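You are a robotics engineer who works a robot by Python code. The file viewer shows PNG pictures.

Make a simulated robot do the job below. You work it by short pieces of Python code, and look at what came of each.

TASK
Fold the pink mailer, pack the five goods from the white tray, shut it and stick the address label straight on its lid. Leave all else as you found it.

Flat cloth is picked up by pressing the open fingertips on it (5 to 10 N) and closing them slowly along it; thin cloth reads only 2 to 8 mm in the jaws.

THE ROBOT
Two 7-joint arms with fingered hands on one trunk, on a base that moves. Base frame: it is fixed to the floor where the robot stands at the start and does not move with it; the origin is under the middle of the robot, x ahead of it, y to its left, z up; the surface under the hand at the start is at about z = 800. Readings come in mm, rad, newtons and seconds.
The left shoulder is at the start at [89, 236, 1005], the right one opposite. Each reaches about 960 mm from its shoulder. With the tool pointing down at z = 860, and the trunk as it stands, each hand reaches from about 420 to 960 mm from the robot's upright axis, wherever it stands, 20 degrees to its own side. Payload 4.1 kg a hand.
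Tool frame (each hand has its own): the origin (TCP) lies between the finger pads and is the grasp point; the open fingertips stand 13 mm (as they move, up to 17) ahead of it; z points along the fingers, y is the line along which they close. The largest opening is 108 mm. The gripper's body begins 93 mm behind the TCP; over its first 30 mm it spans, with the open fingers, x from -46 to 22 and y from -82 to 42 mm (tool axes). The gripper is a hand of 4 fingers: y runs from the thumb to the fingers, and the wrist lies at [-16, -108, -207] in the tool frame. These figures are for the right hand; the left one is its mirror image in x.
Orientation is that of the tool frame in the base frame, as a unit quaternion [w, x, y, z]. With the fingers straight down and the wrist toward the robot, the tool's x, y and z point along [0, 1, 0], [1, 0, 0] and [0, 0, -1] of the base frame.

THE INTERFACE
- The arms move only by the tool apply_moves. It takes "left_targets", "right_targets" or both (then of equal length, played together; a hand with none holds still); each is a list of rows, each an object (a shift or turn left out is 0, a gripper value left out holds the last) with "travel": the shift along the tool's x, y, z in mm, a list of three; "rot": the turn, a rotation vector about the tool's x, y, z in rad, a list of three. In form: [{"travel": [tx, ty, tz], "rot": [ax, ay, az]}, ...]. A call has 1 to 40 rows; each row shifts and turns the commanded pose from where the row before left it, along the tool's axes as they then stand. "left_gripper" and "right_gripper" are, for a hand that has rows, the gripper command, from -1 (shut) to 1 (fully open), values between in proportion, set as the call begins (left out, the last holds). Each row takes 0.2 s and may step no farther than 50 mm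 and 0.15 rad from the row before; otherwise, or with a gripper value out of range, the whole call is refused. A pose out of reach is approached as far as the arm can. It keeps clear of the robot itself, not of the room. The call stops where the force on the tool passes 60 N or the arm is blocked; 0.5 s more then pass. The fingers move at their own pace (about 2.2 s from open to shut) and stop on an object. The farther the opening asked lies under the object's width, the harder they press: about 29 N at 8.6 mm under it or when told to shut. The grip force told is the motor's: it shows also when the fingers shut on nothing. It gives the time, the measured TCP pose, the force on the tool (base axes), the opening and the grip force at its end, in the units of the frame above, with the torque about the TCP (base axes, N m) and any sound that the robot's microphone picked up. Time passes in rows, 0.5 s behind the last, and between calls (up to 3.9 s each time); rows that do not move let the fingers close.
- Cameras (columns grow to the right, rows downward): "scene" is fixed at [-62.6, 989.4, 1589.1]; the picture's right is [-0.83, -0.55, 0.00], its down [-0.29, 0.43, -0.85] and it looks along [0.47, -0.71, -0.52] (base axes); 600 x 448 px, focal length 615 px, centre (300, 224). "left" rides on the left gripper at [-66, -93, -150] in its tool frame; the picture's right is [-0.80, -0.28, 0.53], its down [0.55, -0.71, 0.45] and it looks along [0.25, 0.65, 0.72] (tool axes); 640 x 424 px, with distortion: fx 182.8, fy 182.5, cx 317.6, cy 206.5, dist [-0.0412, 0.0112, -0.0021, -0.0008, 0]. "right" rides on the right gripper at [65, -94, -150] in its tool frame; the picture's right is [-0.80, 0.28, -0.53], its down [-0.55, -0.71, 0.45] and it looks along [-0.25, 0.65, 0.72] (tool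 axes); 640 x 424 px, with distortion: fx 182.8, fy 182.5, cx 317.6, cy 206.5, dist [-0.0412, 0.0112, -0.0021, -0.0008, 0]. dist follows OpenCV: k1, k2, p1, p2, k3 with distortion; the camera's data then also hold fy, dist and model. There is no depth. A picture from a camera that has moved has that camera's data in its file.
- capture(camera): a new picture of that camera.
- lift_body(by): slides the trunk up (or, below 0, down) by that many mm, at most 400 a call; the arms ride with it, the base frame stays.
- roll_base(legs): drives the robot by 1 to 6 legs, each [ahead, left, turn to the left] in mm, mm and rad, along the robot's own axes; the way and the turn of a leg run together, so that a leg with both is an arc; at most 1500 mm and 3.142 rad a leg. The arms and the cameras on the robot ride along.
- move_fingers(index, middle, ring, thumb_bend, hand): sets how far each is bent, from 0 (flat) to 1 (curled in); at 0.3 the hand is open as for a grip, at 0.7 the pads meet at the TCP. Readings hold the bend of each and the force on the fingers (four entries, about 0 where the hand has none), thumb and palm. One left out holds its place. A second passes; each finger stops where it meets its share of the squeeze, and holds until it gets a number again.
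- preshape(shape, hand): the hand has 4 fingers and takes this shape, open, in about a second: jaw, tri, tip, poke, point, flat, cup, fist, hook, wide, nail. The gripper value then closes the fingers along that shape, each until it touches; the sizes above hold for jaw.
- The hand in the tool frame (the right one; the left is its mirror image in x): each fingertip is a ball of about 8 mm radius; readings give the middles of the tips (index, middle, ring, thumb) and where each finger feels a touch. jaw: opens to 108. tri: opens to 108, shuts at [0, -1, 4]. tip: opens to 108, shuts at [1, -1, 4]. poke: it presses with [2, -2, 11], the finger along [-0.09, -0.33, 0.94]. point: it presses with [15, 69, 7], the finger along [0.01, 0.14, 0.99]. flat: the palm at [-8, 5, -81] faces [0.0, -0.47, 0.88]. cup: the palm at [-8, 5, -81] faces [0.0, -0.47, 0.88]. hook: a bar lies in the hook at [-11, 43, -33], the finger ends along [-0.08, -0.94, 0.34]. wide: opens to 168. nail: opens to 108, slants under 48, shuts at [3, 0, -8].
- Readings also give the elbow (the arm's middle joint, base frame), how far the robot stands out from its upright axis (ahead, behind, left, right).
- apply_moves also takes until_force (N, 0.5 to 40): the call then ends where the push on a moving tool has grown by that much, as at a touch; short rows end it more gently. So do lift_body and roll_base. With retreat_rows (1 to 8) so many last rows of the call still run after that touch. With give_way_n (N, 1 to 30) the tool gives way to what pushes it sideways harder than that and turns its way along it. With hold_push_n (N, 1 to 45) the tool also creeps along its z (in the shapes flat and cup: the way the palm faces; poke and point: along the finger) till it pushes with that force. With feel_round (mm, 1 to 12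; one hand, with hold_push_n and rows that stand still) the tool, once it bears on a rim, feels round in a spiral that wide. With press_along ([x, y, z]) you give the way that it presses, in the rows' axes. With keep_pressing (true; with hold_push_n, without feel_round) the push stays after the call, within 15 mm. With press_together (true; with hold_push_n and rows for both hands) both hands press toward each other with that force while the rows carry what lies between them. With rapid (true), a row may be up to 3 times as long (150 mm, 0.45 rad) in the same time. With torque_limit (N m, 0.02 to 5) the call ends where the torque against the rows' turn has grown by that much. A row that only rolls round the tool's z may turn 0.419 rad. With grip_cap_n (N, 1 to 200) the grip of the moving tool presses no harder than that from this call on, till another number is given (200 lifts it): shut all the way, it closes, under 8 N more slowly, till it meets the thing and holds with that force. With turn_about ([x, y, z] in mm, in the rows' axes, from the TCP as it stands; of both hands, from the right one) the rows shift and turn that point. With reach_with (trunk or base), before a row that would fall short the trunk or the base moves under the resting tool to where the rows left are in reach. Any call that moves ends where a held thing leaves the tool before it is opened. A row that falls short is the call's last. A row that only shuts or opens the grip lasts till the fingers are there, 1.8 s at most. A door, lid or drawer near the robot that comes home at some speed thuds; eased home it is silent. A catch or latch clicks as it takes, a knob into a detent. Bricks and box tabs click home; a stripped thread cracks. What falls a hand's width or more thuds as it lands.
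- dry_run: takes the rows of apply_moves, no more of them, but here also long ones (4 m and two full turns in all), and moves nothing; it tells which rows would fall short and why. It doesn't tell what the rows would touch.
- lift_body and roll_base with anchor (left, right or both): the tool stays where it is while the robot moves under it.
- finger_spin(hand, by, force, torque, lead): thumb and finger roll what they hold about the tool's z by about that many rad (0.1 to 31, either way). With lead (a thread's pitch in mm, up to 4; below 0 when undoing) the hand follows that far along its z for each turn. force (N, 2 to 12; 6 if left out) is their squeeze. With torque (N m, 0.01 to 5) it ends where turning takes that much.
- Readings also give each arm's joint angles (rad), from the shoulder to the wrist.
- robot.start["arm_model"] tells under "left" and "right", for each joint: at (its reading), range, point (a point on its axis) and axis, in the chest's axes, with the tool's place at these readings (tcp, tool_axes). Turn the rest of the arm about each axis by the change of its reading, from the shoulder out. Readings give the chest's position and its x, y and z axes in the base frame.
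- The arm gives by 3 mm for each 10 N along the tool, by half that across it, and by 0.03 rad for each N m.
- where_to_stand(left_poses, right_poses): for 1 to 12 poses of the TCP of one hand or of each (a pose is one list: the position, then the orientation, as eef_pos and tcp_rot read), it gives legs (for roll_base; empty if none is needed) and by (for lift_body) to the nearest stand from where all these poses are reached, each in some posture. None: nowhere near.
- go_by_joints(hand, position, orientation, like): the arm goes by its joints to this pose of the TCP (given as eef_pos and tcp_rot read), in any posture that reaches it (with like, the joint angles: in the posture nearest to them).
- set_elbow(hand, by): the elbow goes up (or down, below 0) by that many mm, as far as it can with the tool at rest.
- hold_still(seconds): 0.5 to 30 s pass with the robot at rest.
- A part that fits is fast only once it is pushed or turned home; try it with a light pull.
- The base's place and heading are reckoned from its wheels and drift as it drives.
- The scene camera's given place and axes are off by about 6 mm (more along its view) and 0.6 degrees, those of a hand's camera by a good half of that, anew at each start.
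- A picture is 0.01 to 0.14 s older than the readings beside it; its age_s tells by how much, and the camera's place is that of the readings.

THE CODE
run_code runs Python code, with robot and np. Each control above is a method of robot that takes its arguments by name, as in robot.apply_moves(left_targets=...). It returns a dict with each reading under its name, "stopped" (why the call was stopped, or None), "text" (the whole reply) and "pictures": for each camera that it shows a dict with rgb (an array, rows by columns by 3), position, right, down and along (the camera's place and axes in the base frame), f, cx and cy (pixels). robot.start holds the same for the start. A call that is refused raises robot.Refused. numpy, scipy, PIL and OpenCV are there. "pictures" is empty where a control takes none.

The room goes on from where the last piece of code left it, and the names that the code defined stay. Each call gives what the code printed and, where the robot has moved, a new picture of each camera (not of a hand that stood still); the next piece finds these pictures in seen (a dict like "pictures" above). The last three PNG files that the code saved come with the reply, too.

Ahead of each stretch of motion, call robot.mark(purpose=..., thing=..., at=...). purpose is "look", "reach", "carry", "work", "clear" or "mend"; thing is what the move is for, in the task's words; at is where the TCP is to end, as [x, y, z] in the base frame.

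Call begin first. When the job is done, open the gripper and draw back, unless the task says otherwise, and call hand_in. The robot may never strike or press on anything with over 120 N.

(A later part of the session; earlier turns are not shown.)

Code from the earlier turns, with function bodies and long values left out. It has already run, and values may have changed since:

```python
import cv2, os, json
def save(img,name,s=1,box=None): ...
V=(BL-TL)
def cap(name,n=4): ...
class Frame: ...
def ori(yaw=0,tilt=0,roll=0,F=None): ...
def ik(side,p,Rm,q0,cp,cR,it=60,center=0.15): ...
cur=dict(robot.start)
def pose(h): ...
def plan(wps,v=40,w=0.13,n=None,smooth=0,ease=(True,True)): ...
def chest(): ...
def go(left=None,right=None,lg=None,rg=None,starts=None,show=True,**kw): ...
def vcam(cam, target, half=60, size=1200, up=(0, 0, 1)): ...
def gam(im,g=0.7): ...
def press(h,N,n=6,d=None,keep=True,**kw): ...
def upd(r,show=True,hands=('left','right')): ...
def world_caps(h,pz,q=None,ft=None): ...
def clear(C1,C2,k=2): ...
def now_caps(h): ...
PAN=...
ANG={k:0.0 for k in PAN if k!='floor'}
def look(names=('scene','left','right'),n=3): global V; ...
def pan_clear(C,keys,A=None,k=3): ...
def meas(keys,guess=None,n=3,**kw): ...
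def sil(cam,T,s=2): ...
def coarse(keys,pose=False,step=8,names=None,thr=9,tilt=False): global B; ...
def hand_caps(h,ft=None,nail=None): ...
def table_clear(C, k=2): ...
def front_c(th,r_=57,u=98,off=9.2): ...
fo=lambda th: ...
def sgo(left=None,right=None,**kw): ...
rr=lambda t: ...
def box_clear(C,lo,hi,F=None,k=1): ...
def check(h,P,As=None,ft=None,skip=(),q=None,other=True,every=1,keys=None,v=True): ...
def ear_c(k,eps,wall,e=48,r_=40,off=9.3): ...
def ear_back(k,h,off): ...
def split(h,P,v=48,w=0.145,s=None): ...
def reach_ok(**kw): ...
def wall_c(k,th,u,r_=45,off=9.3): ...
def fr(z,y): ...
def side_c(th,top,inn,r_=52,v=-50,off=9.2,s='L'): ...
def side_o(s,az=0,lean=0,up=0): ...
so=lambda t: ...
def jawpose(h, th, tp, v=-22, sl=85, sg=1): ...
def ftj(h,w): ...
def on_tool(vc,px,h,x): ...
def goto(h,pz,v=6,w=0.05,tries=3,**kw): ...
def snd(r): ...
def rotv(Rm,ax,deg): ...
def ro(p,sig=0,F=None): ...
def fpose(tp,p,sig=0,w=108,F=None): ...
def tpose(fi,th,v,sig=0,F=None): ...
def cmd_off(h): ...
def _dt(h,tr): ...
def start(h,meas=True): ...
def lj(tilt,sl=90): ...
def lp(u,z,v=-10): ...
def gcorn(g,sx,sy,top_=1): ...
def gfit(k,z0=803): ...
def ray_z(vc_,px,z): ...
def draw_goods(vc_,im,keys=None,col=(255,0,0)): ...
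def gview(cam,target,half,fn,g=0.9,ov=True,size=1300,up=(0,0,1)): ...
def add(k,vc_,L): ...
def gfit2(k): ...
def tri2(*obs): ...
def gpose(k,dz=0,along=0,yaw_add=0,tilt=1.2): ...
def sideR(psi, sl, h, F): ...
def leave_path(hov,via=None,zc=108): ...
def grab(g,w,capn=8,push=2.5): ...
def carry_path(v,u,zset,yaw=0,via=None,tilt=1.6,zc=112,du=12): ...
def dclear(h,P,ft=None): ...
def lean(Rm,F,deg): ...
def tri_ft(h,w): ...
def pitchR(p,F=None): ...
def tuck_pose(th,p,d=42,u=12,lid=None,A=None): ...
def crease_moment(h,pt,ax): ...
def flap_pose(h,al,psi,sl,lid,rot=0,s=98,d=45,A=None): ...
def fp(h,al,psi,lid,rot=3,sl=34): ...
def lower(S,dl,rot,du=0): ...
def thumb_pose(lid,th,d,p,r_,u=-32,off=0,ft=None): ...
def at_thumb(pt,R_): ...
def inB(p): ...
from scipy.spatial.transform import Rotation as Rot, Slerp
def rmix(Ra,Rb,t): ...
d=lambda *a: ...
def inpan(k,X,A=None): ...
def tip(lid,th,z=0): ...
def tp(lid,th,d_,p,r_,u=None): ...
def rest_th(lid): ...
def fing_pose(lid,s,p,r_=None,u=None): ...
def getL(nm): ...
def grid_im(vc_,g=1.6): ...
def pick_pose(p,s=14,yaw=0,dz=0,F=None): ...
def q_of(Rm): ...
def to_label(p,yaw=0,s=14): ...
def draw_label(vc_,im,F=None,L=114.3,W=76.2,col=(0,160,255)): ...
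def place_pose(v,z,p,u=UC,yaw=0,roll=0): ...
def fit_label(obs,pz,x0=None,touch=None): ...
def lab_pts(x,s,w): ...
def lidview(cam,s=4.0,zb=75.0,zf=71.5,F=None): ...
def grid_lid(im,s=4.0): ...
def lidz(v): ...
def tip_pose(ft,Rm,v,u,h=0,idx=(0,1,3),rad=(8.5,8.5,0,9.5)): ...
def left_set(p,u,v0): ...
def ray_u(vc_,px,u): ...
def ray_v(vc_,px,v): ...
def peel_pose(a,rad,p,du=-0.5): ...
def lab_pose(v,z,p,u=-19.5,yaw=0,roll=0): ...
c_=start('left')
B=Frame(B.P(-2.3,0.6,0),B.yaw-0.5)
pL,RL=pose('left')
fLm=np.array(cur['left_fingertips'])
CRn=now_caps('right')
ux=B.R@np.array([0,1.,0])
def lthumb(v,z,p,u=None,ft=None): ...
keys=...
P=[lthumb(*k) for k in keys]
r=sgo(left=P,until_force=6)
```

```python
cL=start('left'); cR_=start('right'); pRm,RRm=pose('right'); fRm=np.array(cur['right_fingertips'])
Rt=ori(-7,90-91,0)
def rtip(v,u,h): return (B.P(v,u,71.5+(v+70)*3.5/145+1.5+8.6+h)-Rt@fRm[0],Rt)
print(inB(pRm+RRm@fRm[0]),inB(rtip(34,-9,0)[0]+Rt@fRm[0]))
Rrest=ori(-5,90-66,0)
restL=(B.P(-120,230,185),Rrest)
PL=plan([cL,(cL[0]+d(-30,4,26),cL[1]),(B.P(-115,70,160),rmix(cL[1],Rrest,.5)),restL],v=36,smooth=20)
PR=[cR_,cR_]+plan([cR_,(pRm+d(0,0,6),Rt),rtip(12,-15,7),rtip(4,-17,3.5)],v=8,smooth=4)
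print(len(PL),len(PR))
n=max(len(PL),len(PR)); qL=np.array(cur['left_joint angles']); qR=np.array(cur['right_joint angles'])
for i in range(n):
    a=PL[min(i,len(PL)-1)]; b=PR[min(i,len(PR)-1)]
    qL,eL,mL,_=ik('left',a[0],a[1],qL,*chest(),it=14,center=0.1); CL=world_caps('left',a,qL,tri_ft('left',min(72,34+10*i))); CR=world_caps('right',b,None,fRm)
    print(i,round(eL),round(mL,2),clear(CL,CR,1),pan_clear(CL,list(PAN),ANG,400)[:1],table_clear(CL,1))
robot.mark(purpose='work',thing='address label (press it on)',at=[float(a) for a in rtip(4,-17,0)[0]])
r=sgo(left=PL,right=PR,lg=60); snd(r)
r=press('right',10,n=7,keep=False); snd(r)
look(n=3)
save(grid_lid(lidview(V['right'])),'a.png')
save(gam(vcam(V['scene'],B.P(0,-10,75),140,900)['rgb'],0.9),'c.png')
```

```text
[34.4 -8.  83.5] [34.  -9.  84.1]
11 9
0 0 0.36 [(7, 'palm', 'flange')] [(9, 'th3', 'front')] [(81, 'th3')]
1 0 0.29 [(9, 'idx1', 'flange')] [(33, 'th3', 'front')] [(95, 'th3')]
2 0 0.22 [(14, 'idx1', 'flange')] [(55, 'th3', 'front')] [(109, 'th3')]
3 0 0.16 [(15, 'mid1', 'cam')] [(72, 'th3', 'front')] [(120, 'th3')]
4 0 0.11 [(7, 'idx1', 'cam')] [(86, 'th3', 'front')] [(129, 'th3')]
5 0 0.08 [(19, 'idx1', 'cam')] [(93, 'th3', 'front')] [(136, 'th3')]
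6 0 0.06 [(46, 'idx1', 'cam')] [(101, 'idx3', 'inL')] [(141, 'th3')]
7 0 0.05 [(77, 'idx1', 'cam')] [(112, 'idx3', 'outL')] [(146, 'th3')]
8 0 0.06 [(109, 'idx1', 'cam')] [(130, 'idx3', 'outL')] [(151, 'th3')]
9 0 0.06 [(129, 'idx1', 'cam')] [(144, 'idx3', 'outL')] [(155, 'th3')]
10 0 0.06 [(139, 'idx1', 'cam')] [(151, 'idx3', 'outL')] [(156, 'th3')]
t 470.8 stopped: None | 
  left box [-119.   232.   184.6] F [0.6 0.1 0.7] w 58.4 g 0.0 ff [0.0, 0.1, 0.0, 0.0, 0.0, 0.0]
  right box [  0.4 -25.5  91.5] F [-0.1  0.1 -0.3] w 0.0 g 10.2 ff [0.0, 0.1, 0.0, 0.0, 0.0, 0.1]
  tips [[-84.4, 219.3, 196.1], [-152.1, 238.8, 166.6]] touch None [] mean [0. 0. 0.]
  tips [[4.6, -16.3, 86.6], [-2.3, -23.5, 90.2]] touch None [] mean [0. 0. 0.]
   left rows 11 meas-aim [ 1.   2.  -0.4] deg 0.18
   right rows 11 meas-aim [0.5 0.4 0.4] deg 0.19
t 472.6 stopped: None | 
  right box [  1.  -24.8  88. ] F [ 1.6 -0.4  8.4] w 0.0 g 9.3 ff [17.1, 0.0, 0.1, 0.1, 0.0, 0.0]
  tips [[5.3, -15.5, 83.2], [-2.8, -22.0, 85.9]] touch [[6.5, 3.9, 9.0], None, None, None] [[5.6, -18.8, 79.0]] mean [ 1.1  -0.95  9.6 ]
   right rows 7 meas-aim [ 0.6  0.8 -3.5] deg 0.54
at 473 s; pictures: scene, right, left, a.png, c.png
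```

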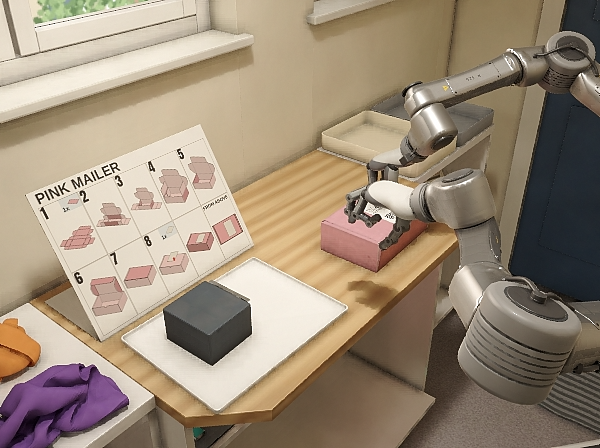

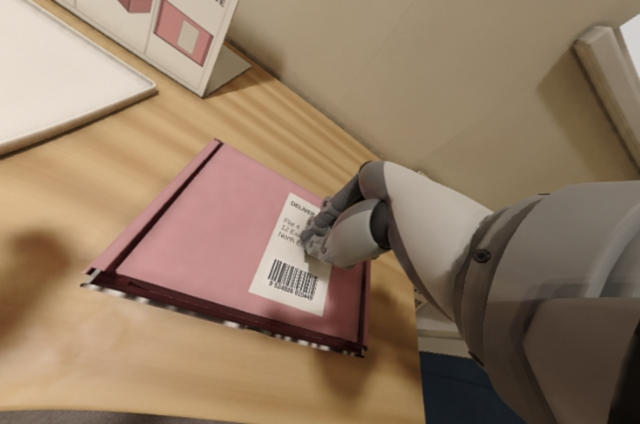

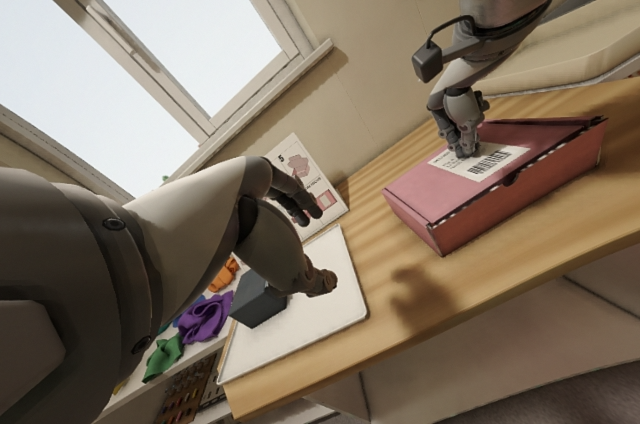

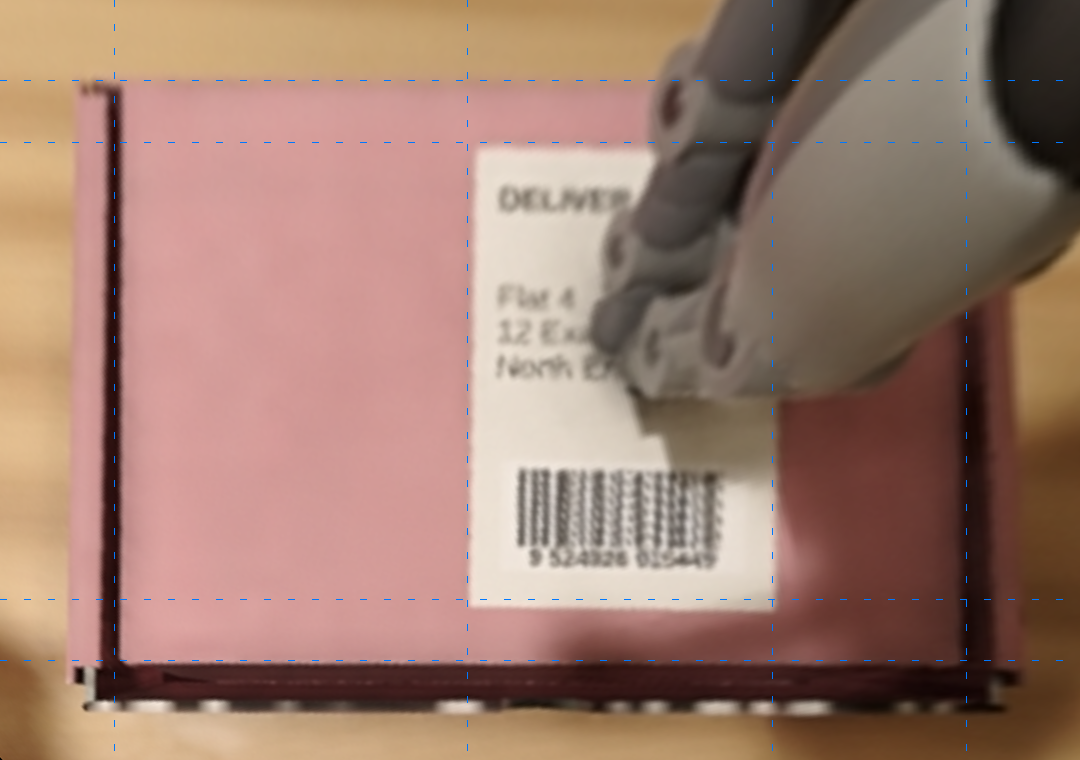

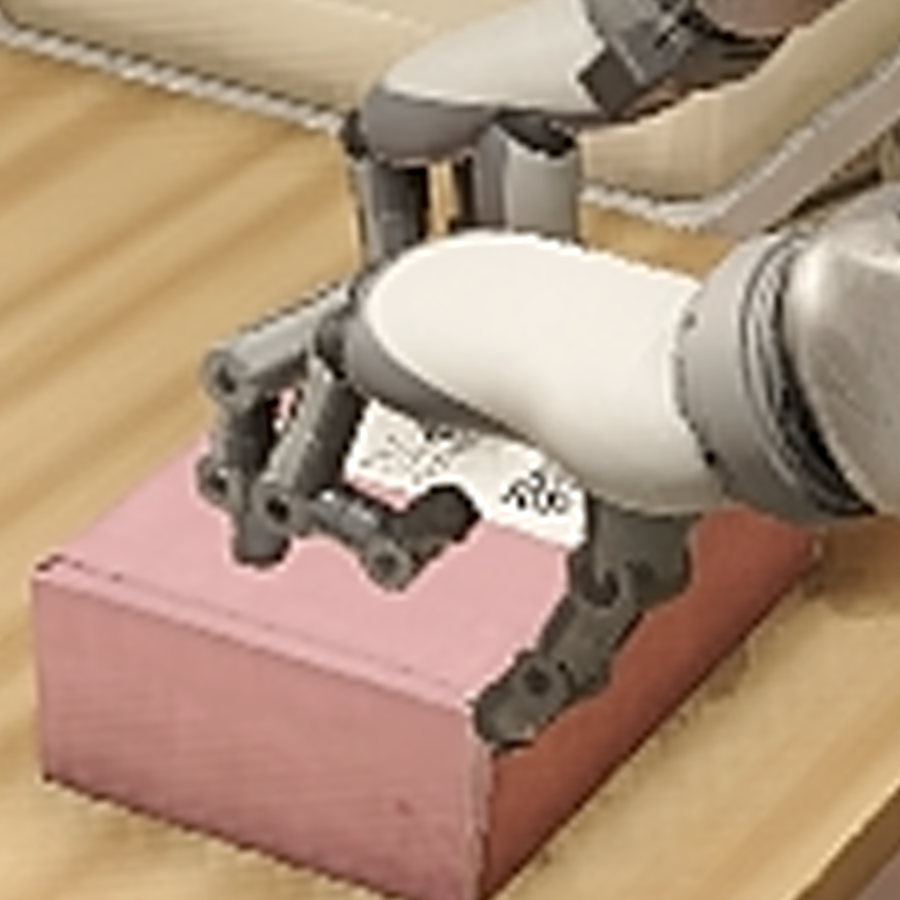

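```python
cR_=start('right'); pRm,RRm=pose('right')
PR=plan([cR_,(pRm+d(0,0,6),Rt),rtip(-26,-18,7),rtip(-37,-18,3)],v=11,smooth=4); print(len(PR))
robot.mark(purpose='work',thing='address label (press it on)',at=[float(a) for a in rtip(-37,-18,0)[0]])
r=sgo(right=PR); snd(r)
r=press('right',10,n=7,keep=False); snd(r)
look(n=3)
save(grid_lid(lidview(V['right'])),'a.png')
save(gam(vcam(V['left'],B.P(0,0,55),150,1000)['rgb'],0.8),'b.png')
```

```text
7
t 474.6 stopped: None | 
  right box [-39.9 -28.1  88.5] F [-0.3 -0.1 -0.7] w 0.0 g 10.2 ff [0.1, 0.0, 0.1, 0.0, 0.1, 0.0]
  tips [[-35.6, -18.9, 83.6], [-42.5, -25.9, 86.8]] touch None [] mean [0. 0. 0.]
   right rows 7 meas-aim [ 1.3 -1.2 -1.2] deg 0.23
t 476.4 stopped: None | 
  right box [-39.  -27.9  86.3] F [ 0.6 -0.2  9.7] w 0.0 g 9.6 ff [17.9, 0.0, 0.0, 0.0, 0.0, 0.0]
  tips [[-34.7, -18.4, 82.4], [-43.4, -25.5, 84.8]] touch [[5.5, 2.9, 8.9], None, None, None] [[-35.6, -22.7, 77.4]] mean [ 0.14 -0.87  9.7 ]
   right rows 7 meas-aim [ 0.9  0.3 -2.2] deg 0.47
at 477 s; pictures: scene, right, a.png, b.png
```

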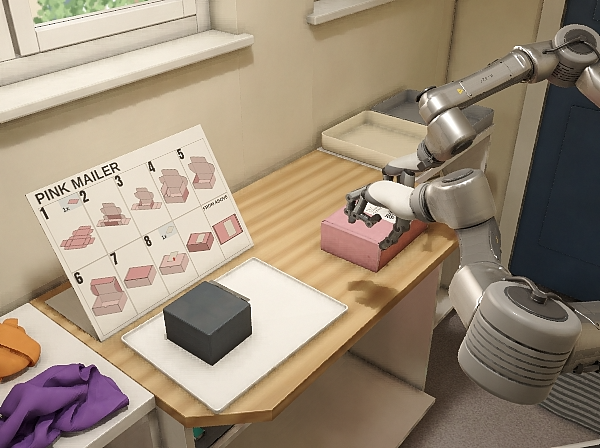

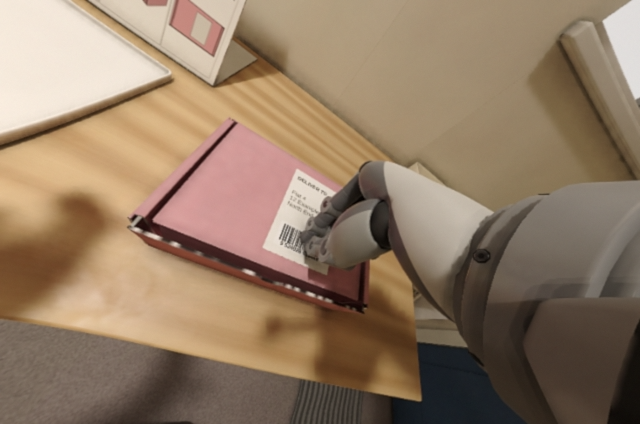

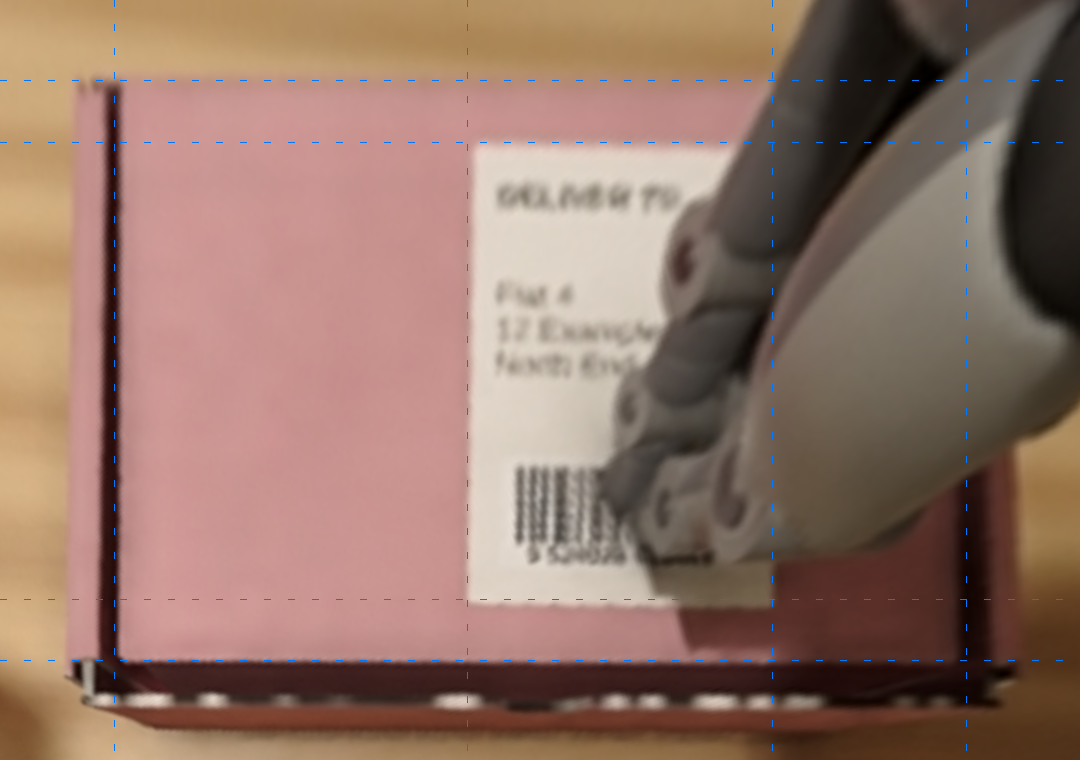

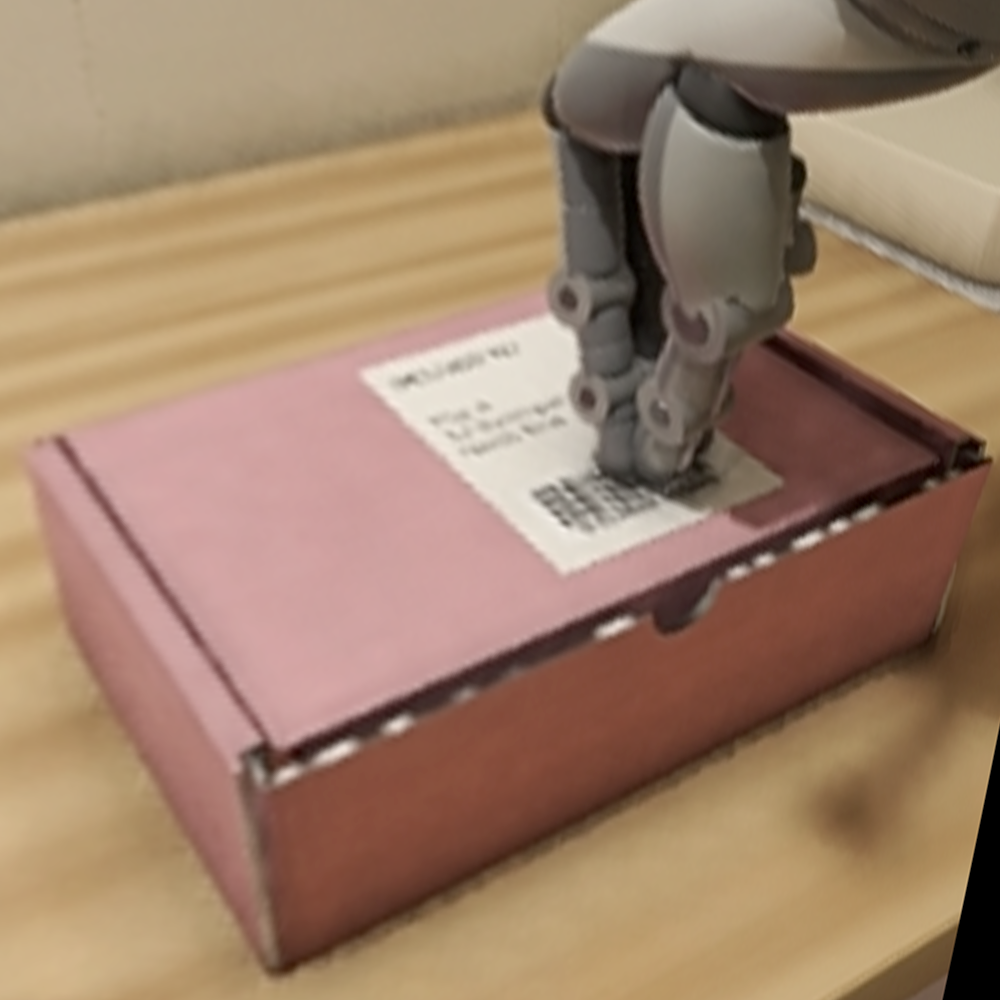

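```python
cR_=start('right'); pRm,RRm=pose('right')
restR=(B.P(-125,-190,205),ori(0,90-72,0))
PR=plan([cR_,(pRm+d(0,0,35),Rt),(B.P(-70,-80,175),rmix(Rt,restR[1],.4)),restR],v=36,smooth=20); print(len(PR))
check('right',PR,ft=tri_ft('right',60),every=2)
robot.mark(purpose='clear',thing='pink mailer',at=[float(a) for a in restR[0]])
r=sgo(right=PR,rg=72,grip_cap_n=200); snd(r)
look(n=6)
save(np.vstack([grid_lid(lidview(V['right'])),grid_lid(lidview(V['left']))]),'a.png')
save(gam(vcam(V['left'],B.P(0,0,55),150,1000)['rgb'],0.8),'b.png')
save(gam(vcam(V['right'],B.P(0,0,55),160,1000)['rgb'],0.8),'c.png')
```

```text
9
0 e0 m0.80 [ 1.5 -1.7  1.2 -1.7] [(8, 'idx3', 'lid'), (8, 'mid3', 'lid'), (9, 'th3', 'front')] [(82, 'idx3', 'table')] [(145, 'cam', 'idx1')]
2 e0 m0.79 [ 1.6 -1.7  1.2 -1.7] [(58, 'th3', 'front'), (62, 'idx3', 'lid'), (62, 'mid3', 'lid')] [(132, 'th3', 'table')] [(166, 'cam', 'cam')]
4 e0 m0.67 [ 1.8 -1.8  1.2 -1.7] [(95, 'th3', 'front'), (97, 'th3', 'outR'), (98, 'mid3', 'inR')] [(163, 'th3', 'table')] [(193, 'cam', 'cam')]
6 e0 m0.46 [ 2.1 -1.9  1.2 -1.7] [(125, 'idx3', 'outR'), (125, 'idx3', 'topR'), (126, 'idx3', 'front')] [(176, 'th3', 'table')] [(244, 'cam', 'cam')]
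8 e0 m0.38 [ 2.1 -1.9  1.2 -1.8] [(144, 'idx3', 'outR'), (144, 'idx3', 'topR'), (145, 'idx3', 'front')] [(182, 'th3', 'table')] [(273, 'cam', 'cam')]
t 479.2 stopped: None | 
  right box [-125.6 -191.8  205.8] F [ 0.   1.1 -0.1] w 70.6 g 0.0 ff [0.0, 0.0, 0.0, 0.1, 0.0, 0.0]
  tips [[-82.6, -183.1, 215.5], [-166.4, -196.6, 189.0]] touch None [] mean [0. 0. 0.]
   right rows 9 meas-aim [-0.6 -1.8  0.8] deg 0.32
at 479 s; pictures: scene, right, a.png, b.png, c.png
```

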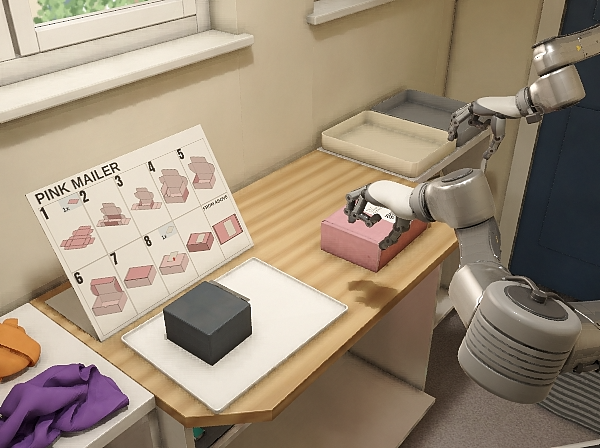

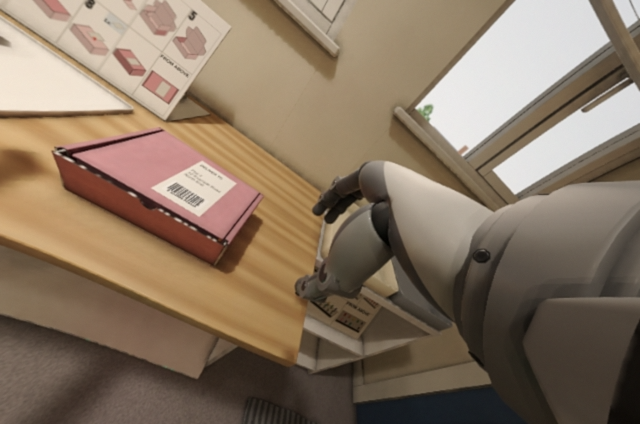

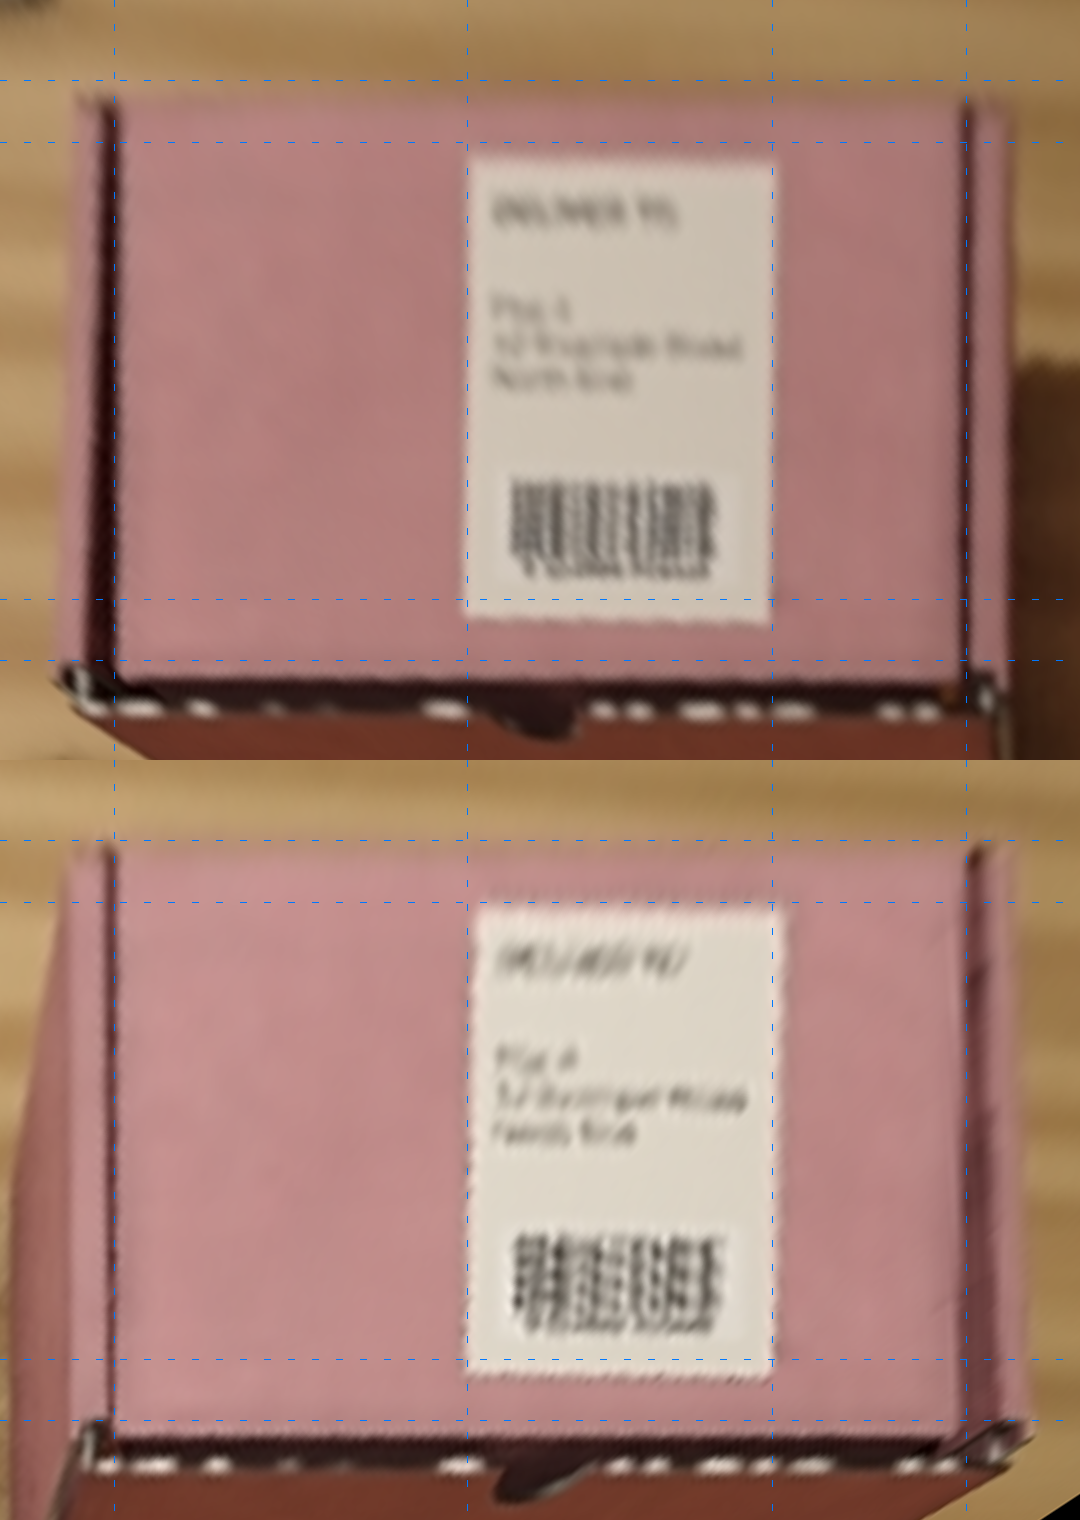

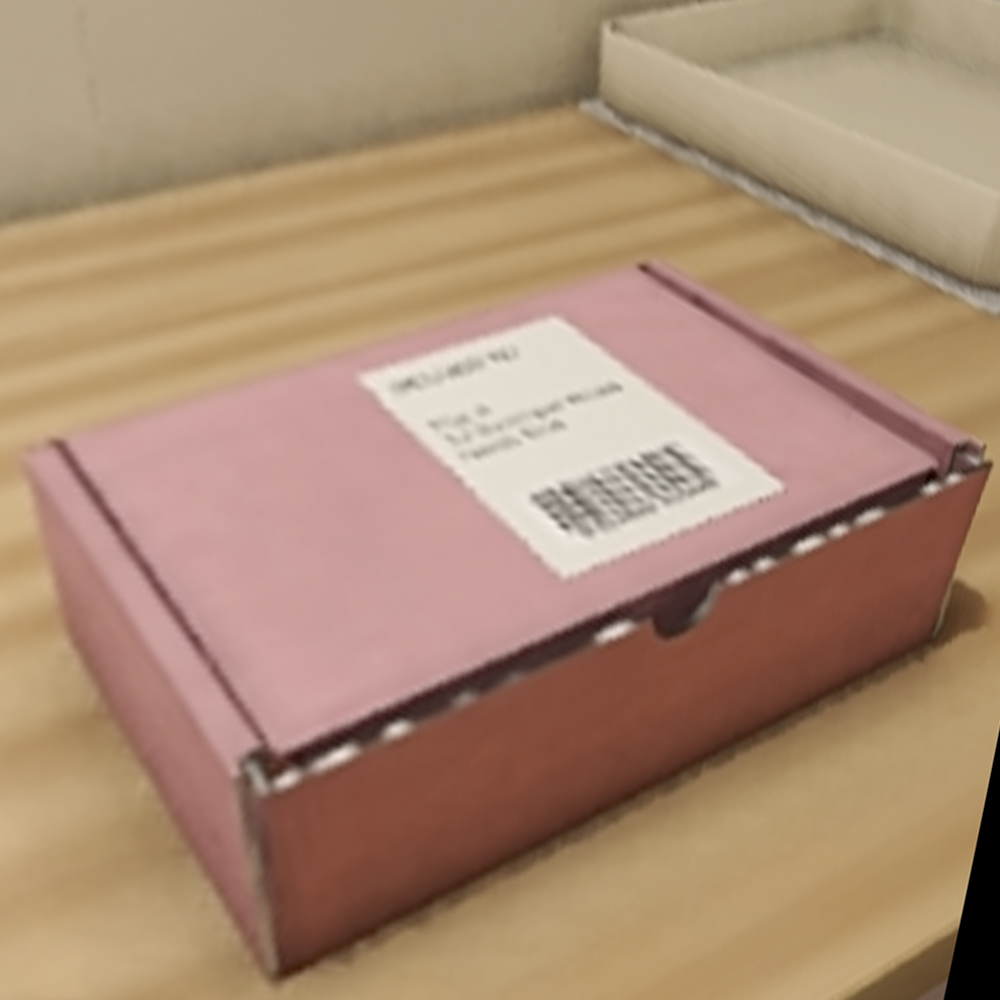

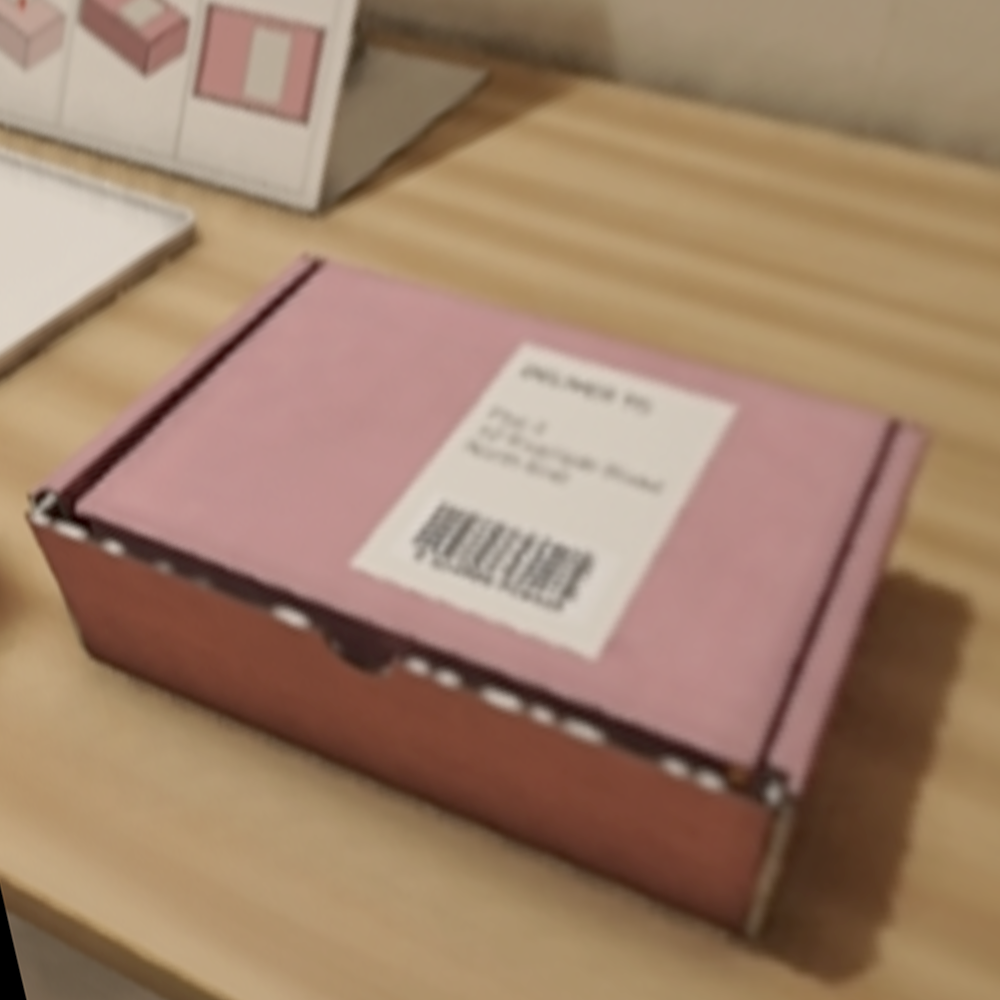

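```python
V0=dict(V)
r=robot.hold_still(seconds=6); upd(r); print(r.get('heard'))
look(n=6)
a=vcam(V0['left'],B.P(0,0,55),150,700)['rgb']; b=vcam(V['left'],B.P(0,0,55),150,700)['rgb']
save(np.hstack([a,b]),'a.png')
s0=robot.start['pictures']['scene']['rgb']; s1=cap('scene',4)['rgb']
save(np.hstack([cv2.resize(np.array(s0),None,fx=1.6,fy=1.6,interpolation=cv2.INTER_CUBIC),cv2.resize(s1,None,fx=1.6,fy=1.6,interpolation=cv2.INTER_CUBIC)]),'b.png')
```

```text
t 485.2 stopped: None | 
  left box [-119.6  229.2  184.4] F [ 0.8  0.1 -0.3] w 58.4 g 0.1 ff [0.0, 0.0, 0.1, 0.0, 0.0, 0.0]
  right box [-125.8 -191.6  205.9] F [ 0.1  0.5 -0.8] w 70.6 g 0.1 ff [0.0, 0.0, 0.0, 0.1, 0.1, 0.0]
  tips [[-85.0, 216.5, 195.8], [-152.7, 236.1, 166.5]] touch None [] mean [0.04 0.08 0.  ]
  tips [[-82.7, -182.9, 215.5], [-166.5, -196.4, 189.1]] touch None [] mean [ 0.   -0.01  0.11]
None
at 485 s; pictures: scene, a.png, b.png
```

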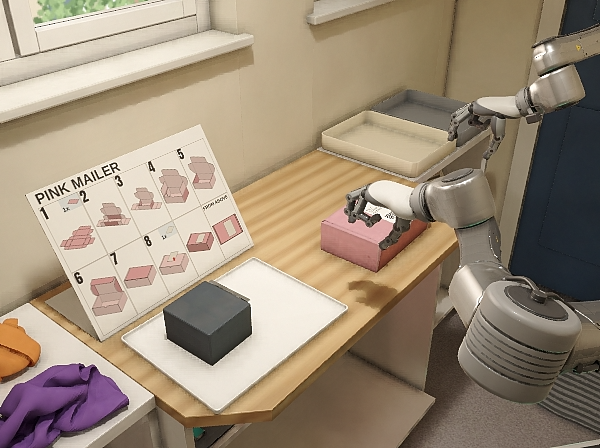

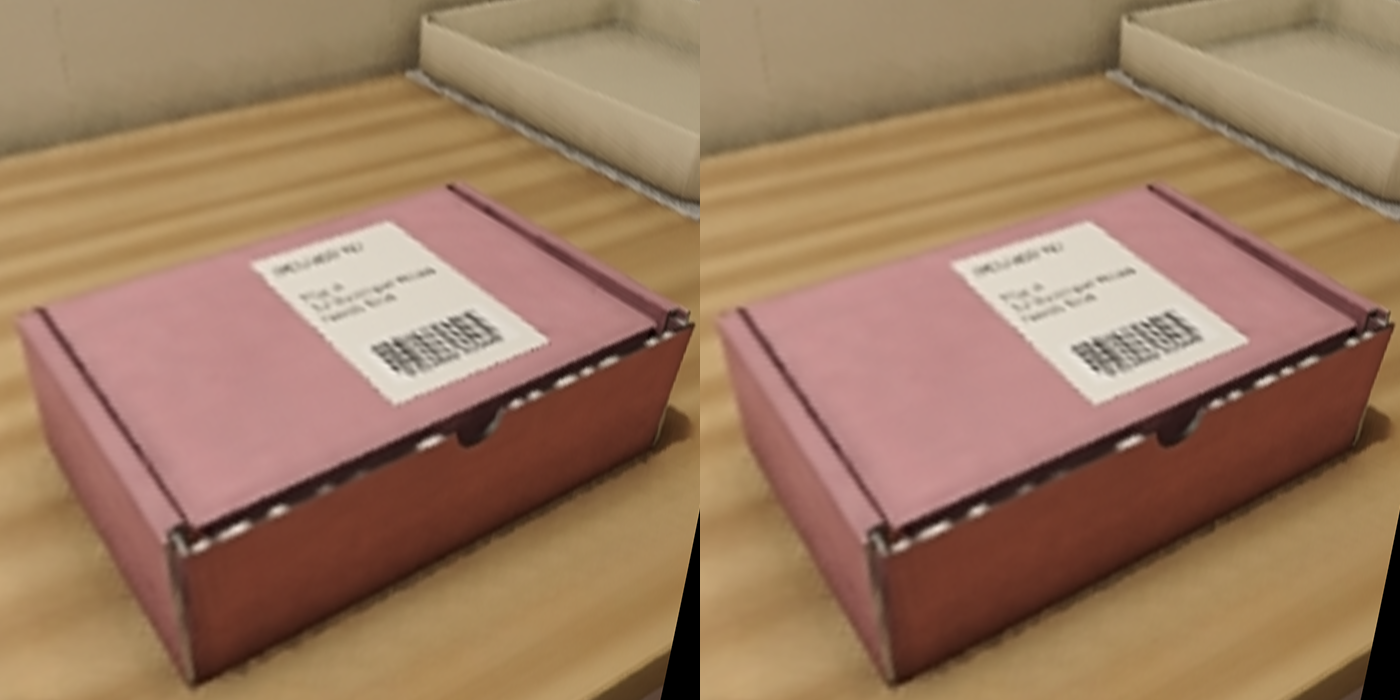

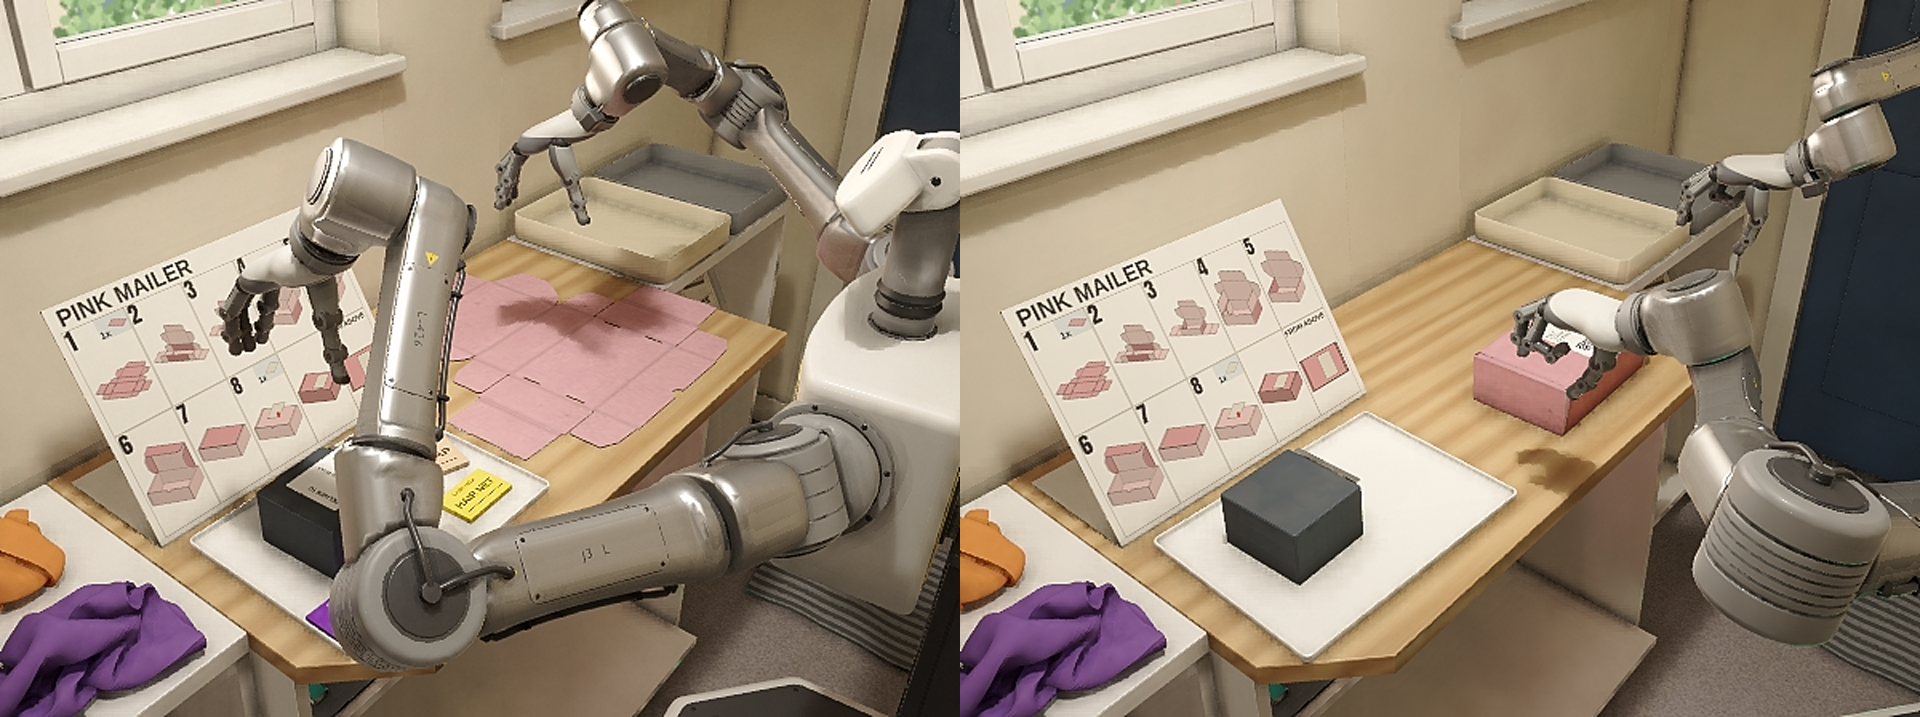

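Request:
hand_in()

```text
Handed in.
```

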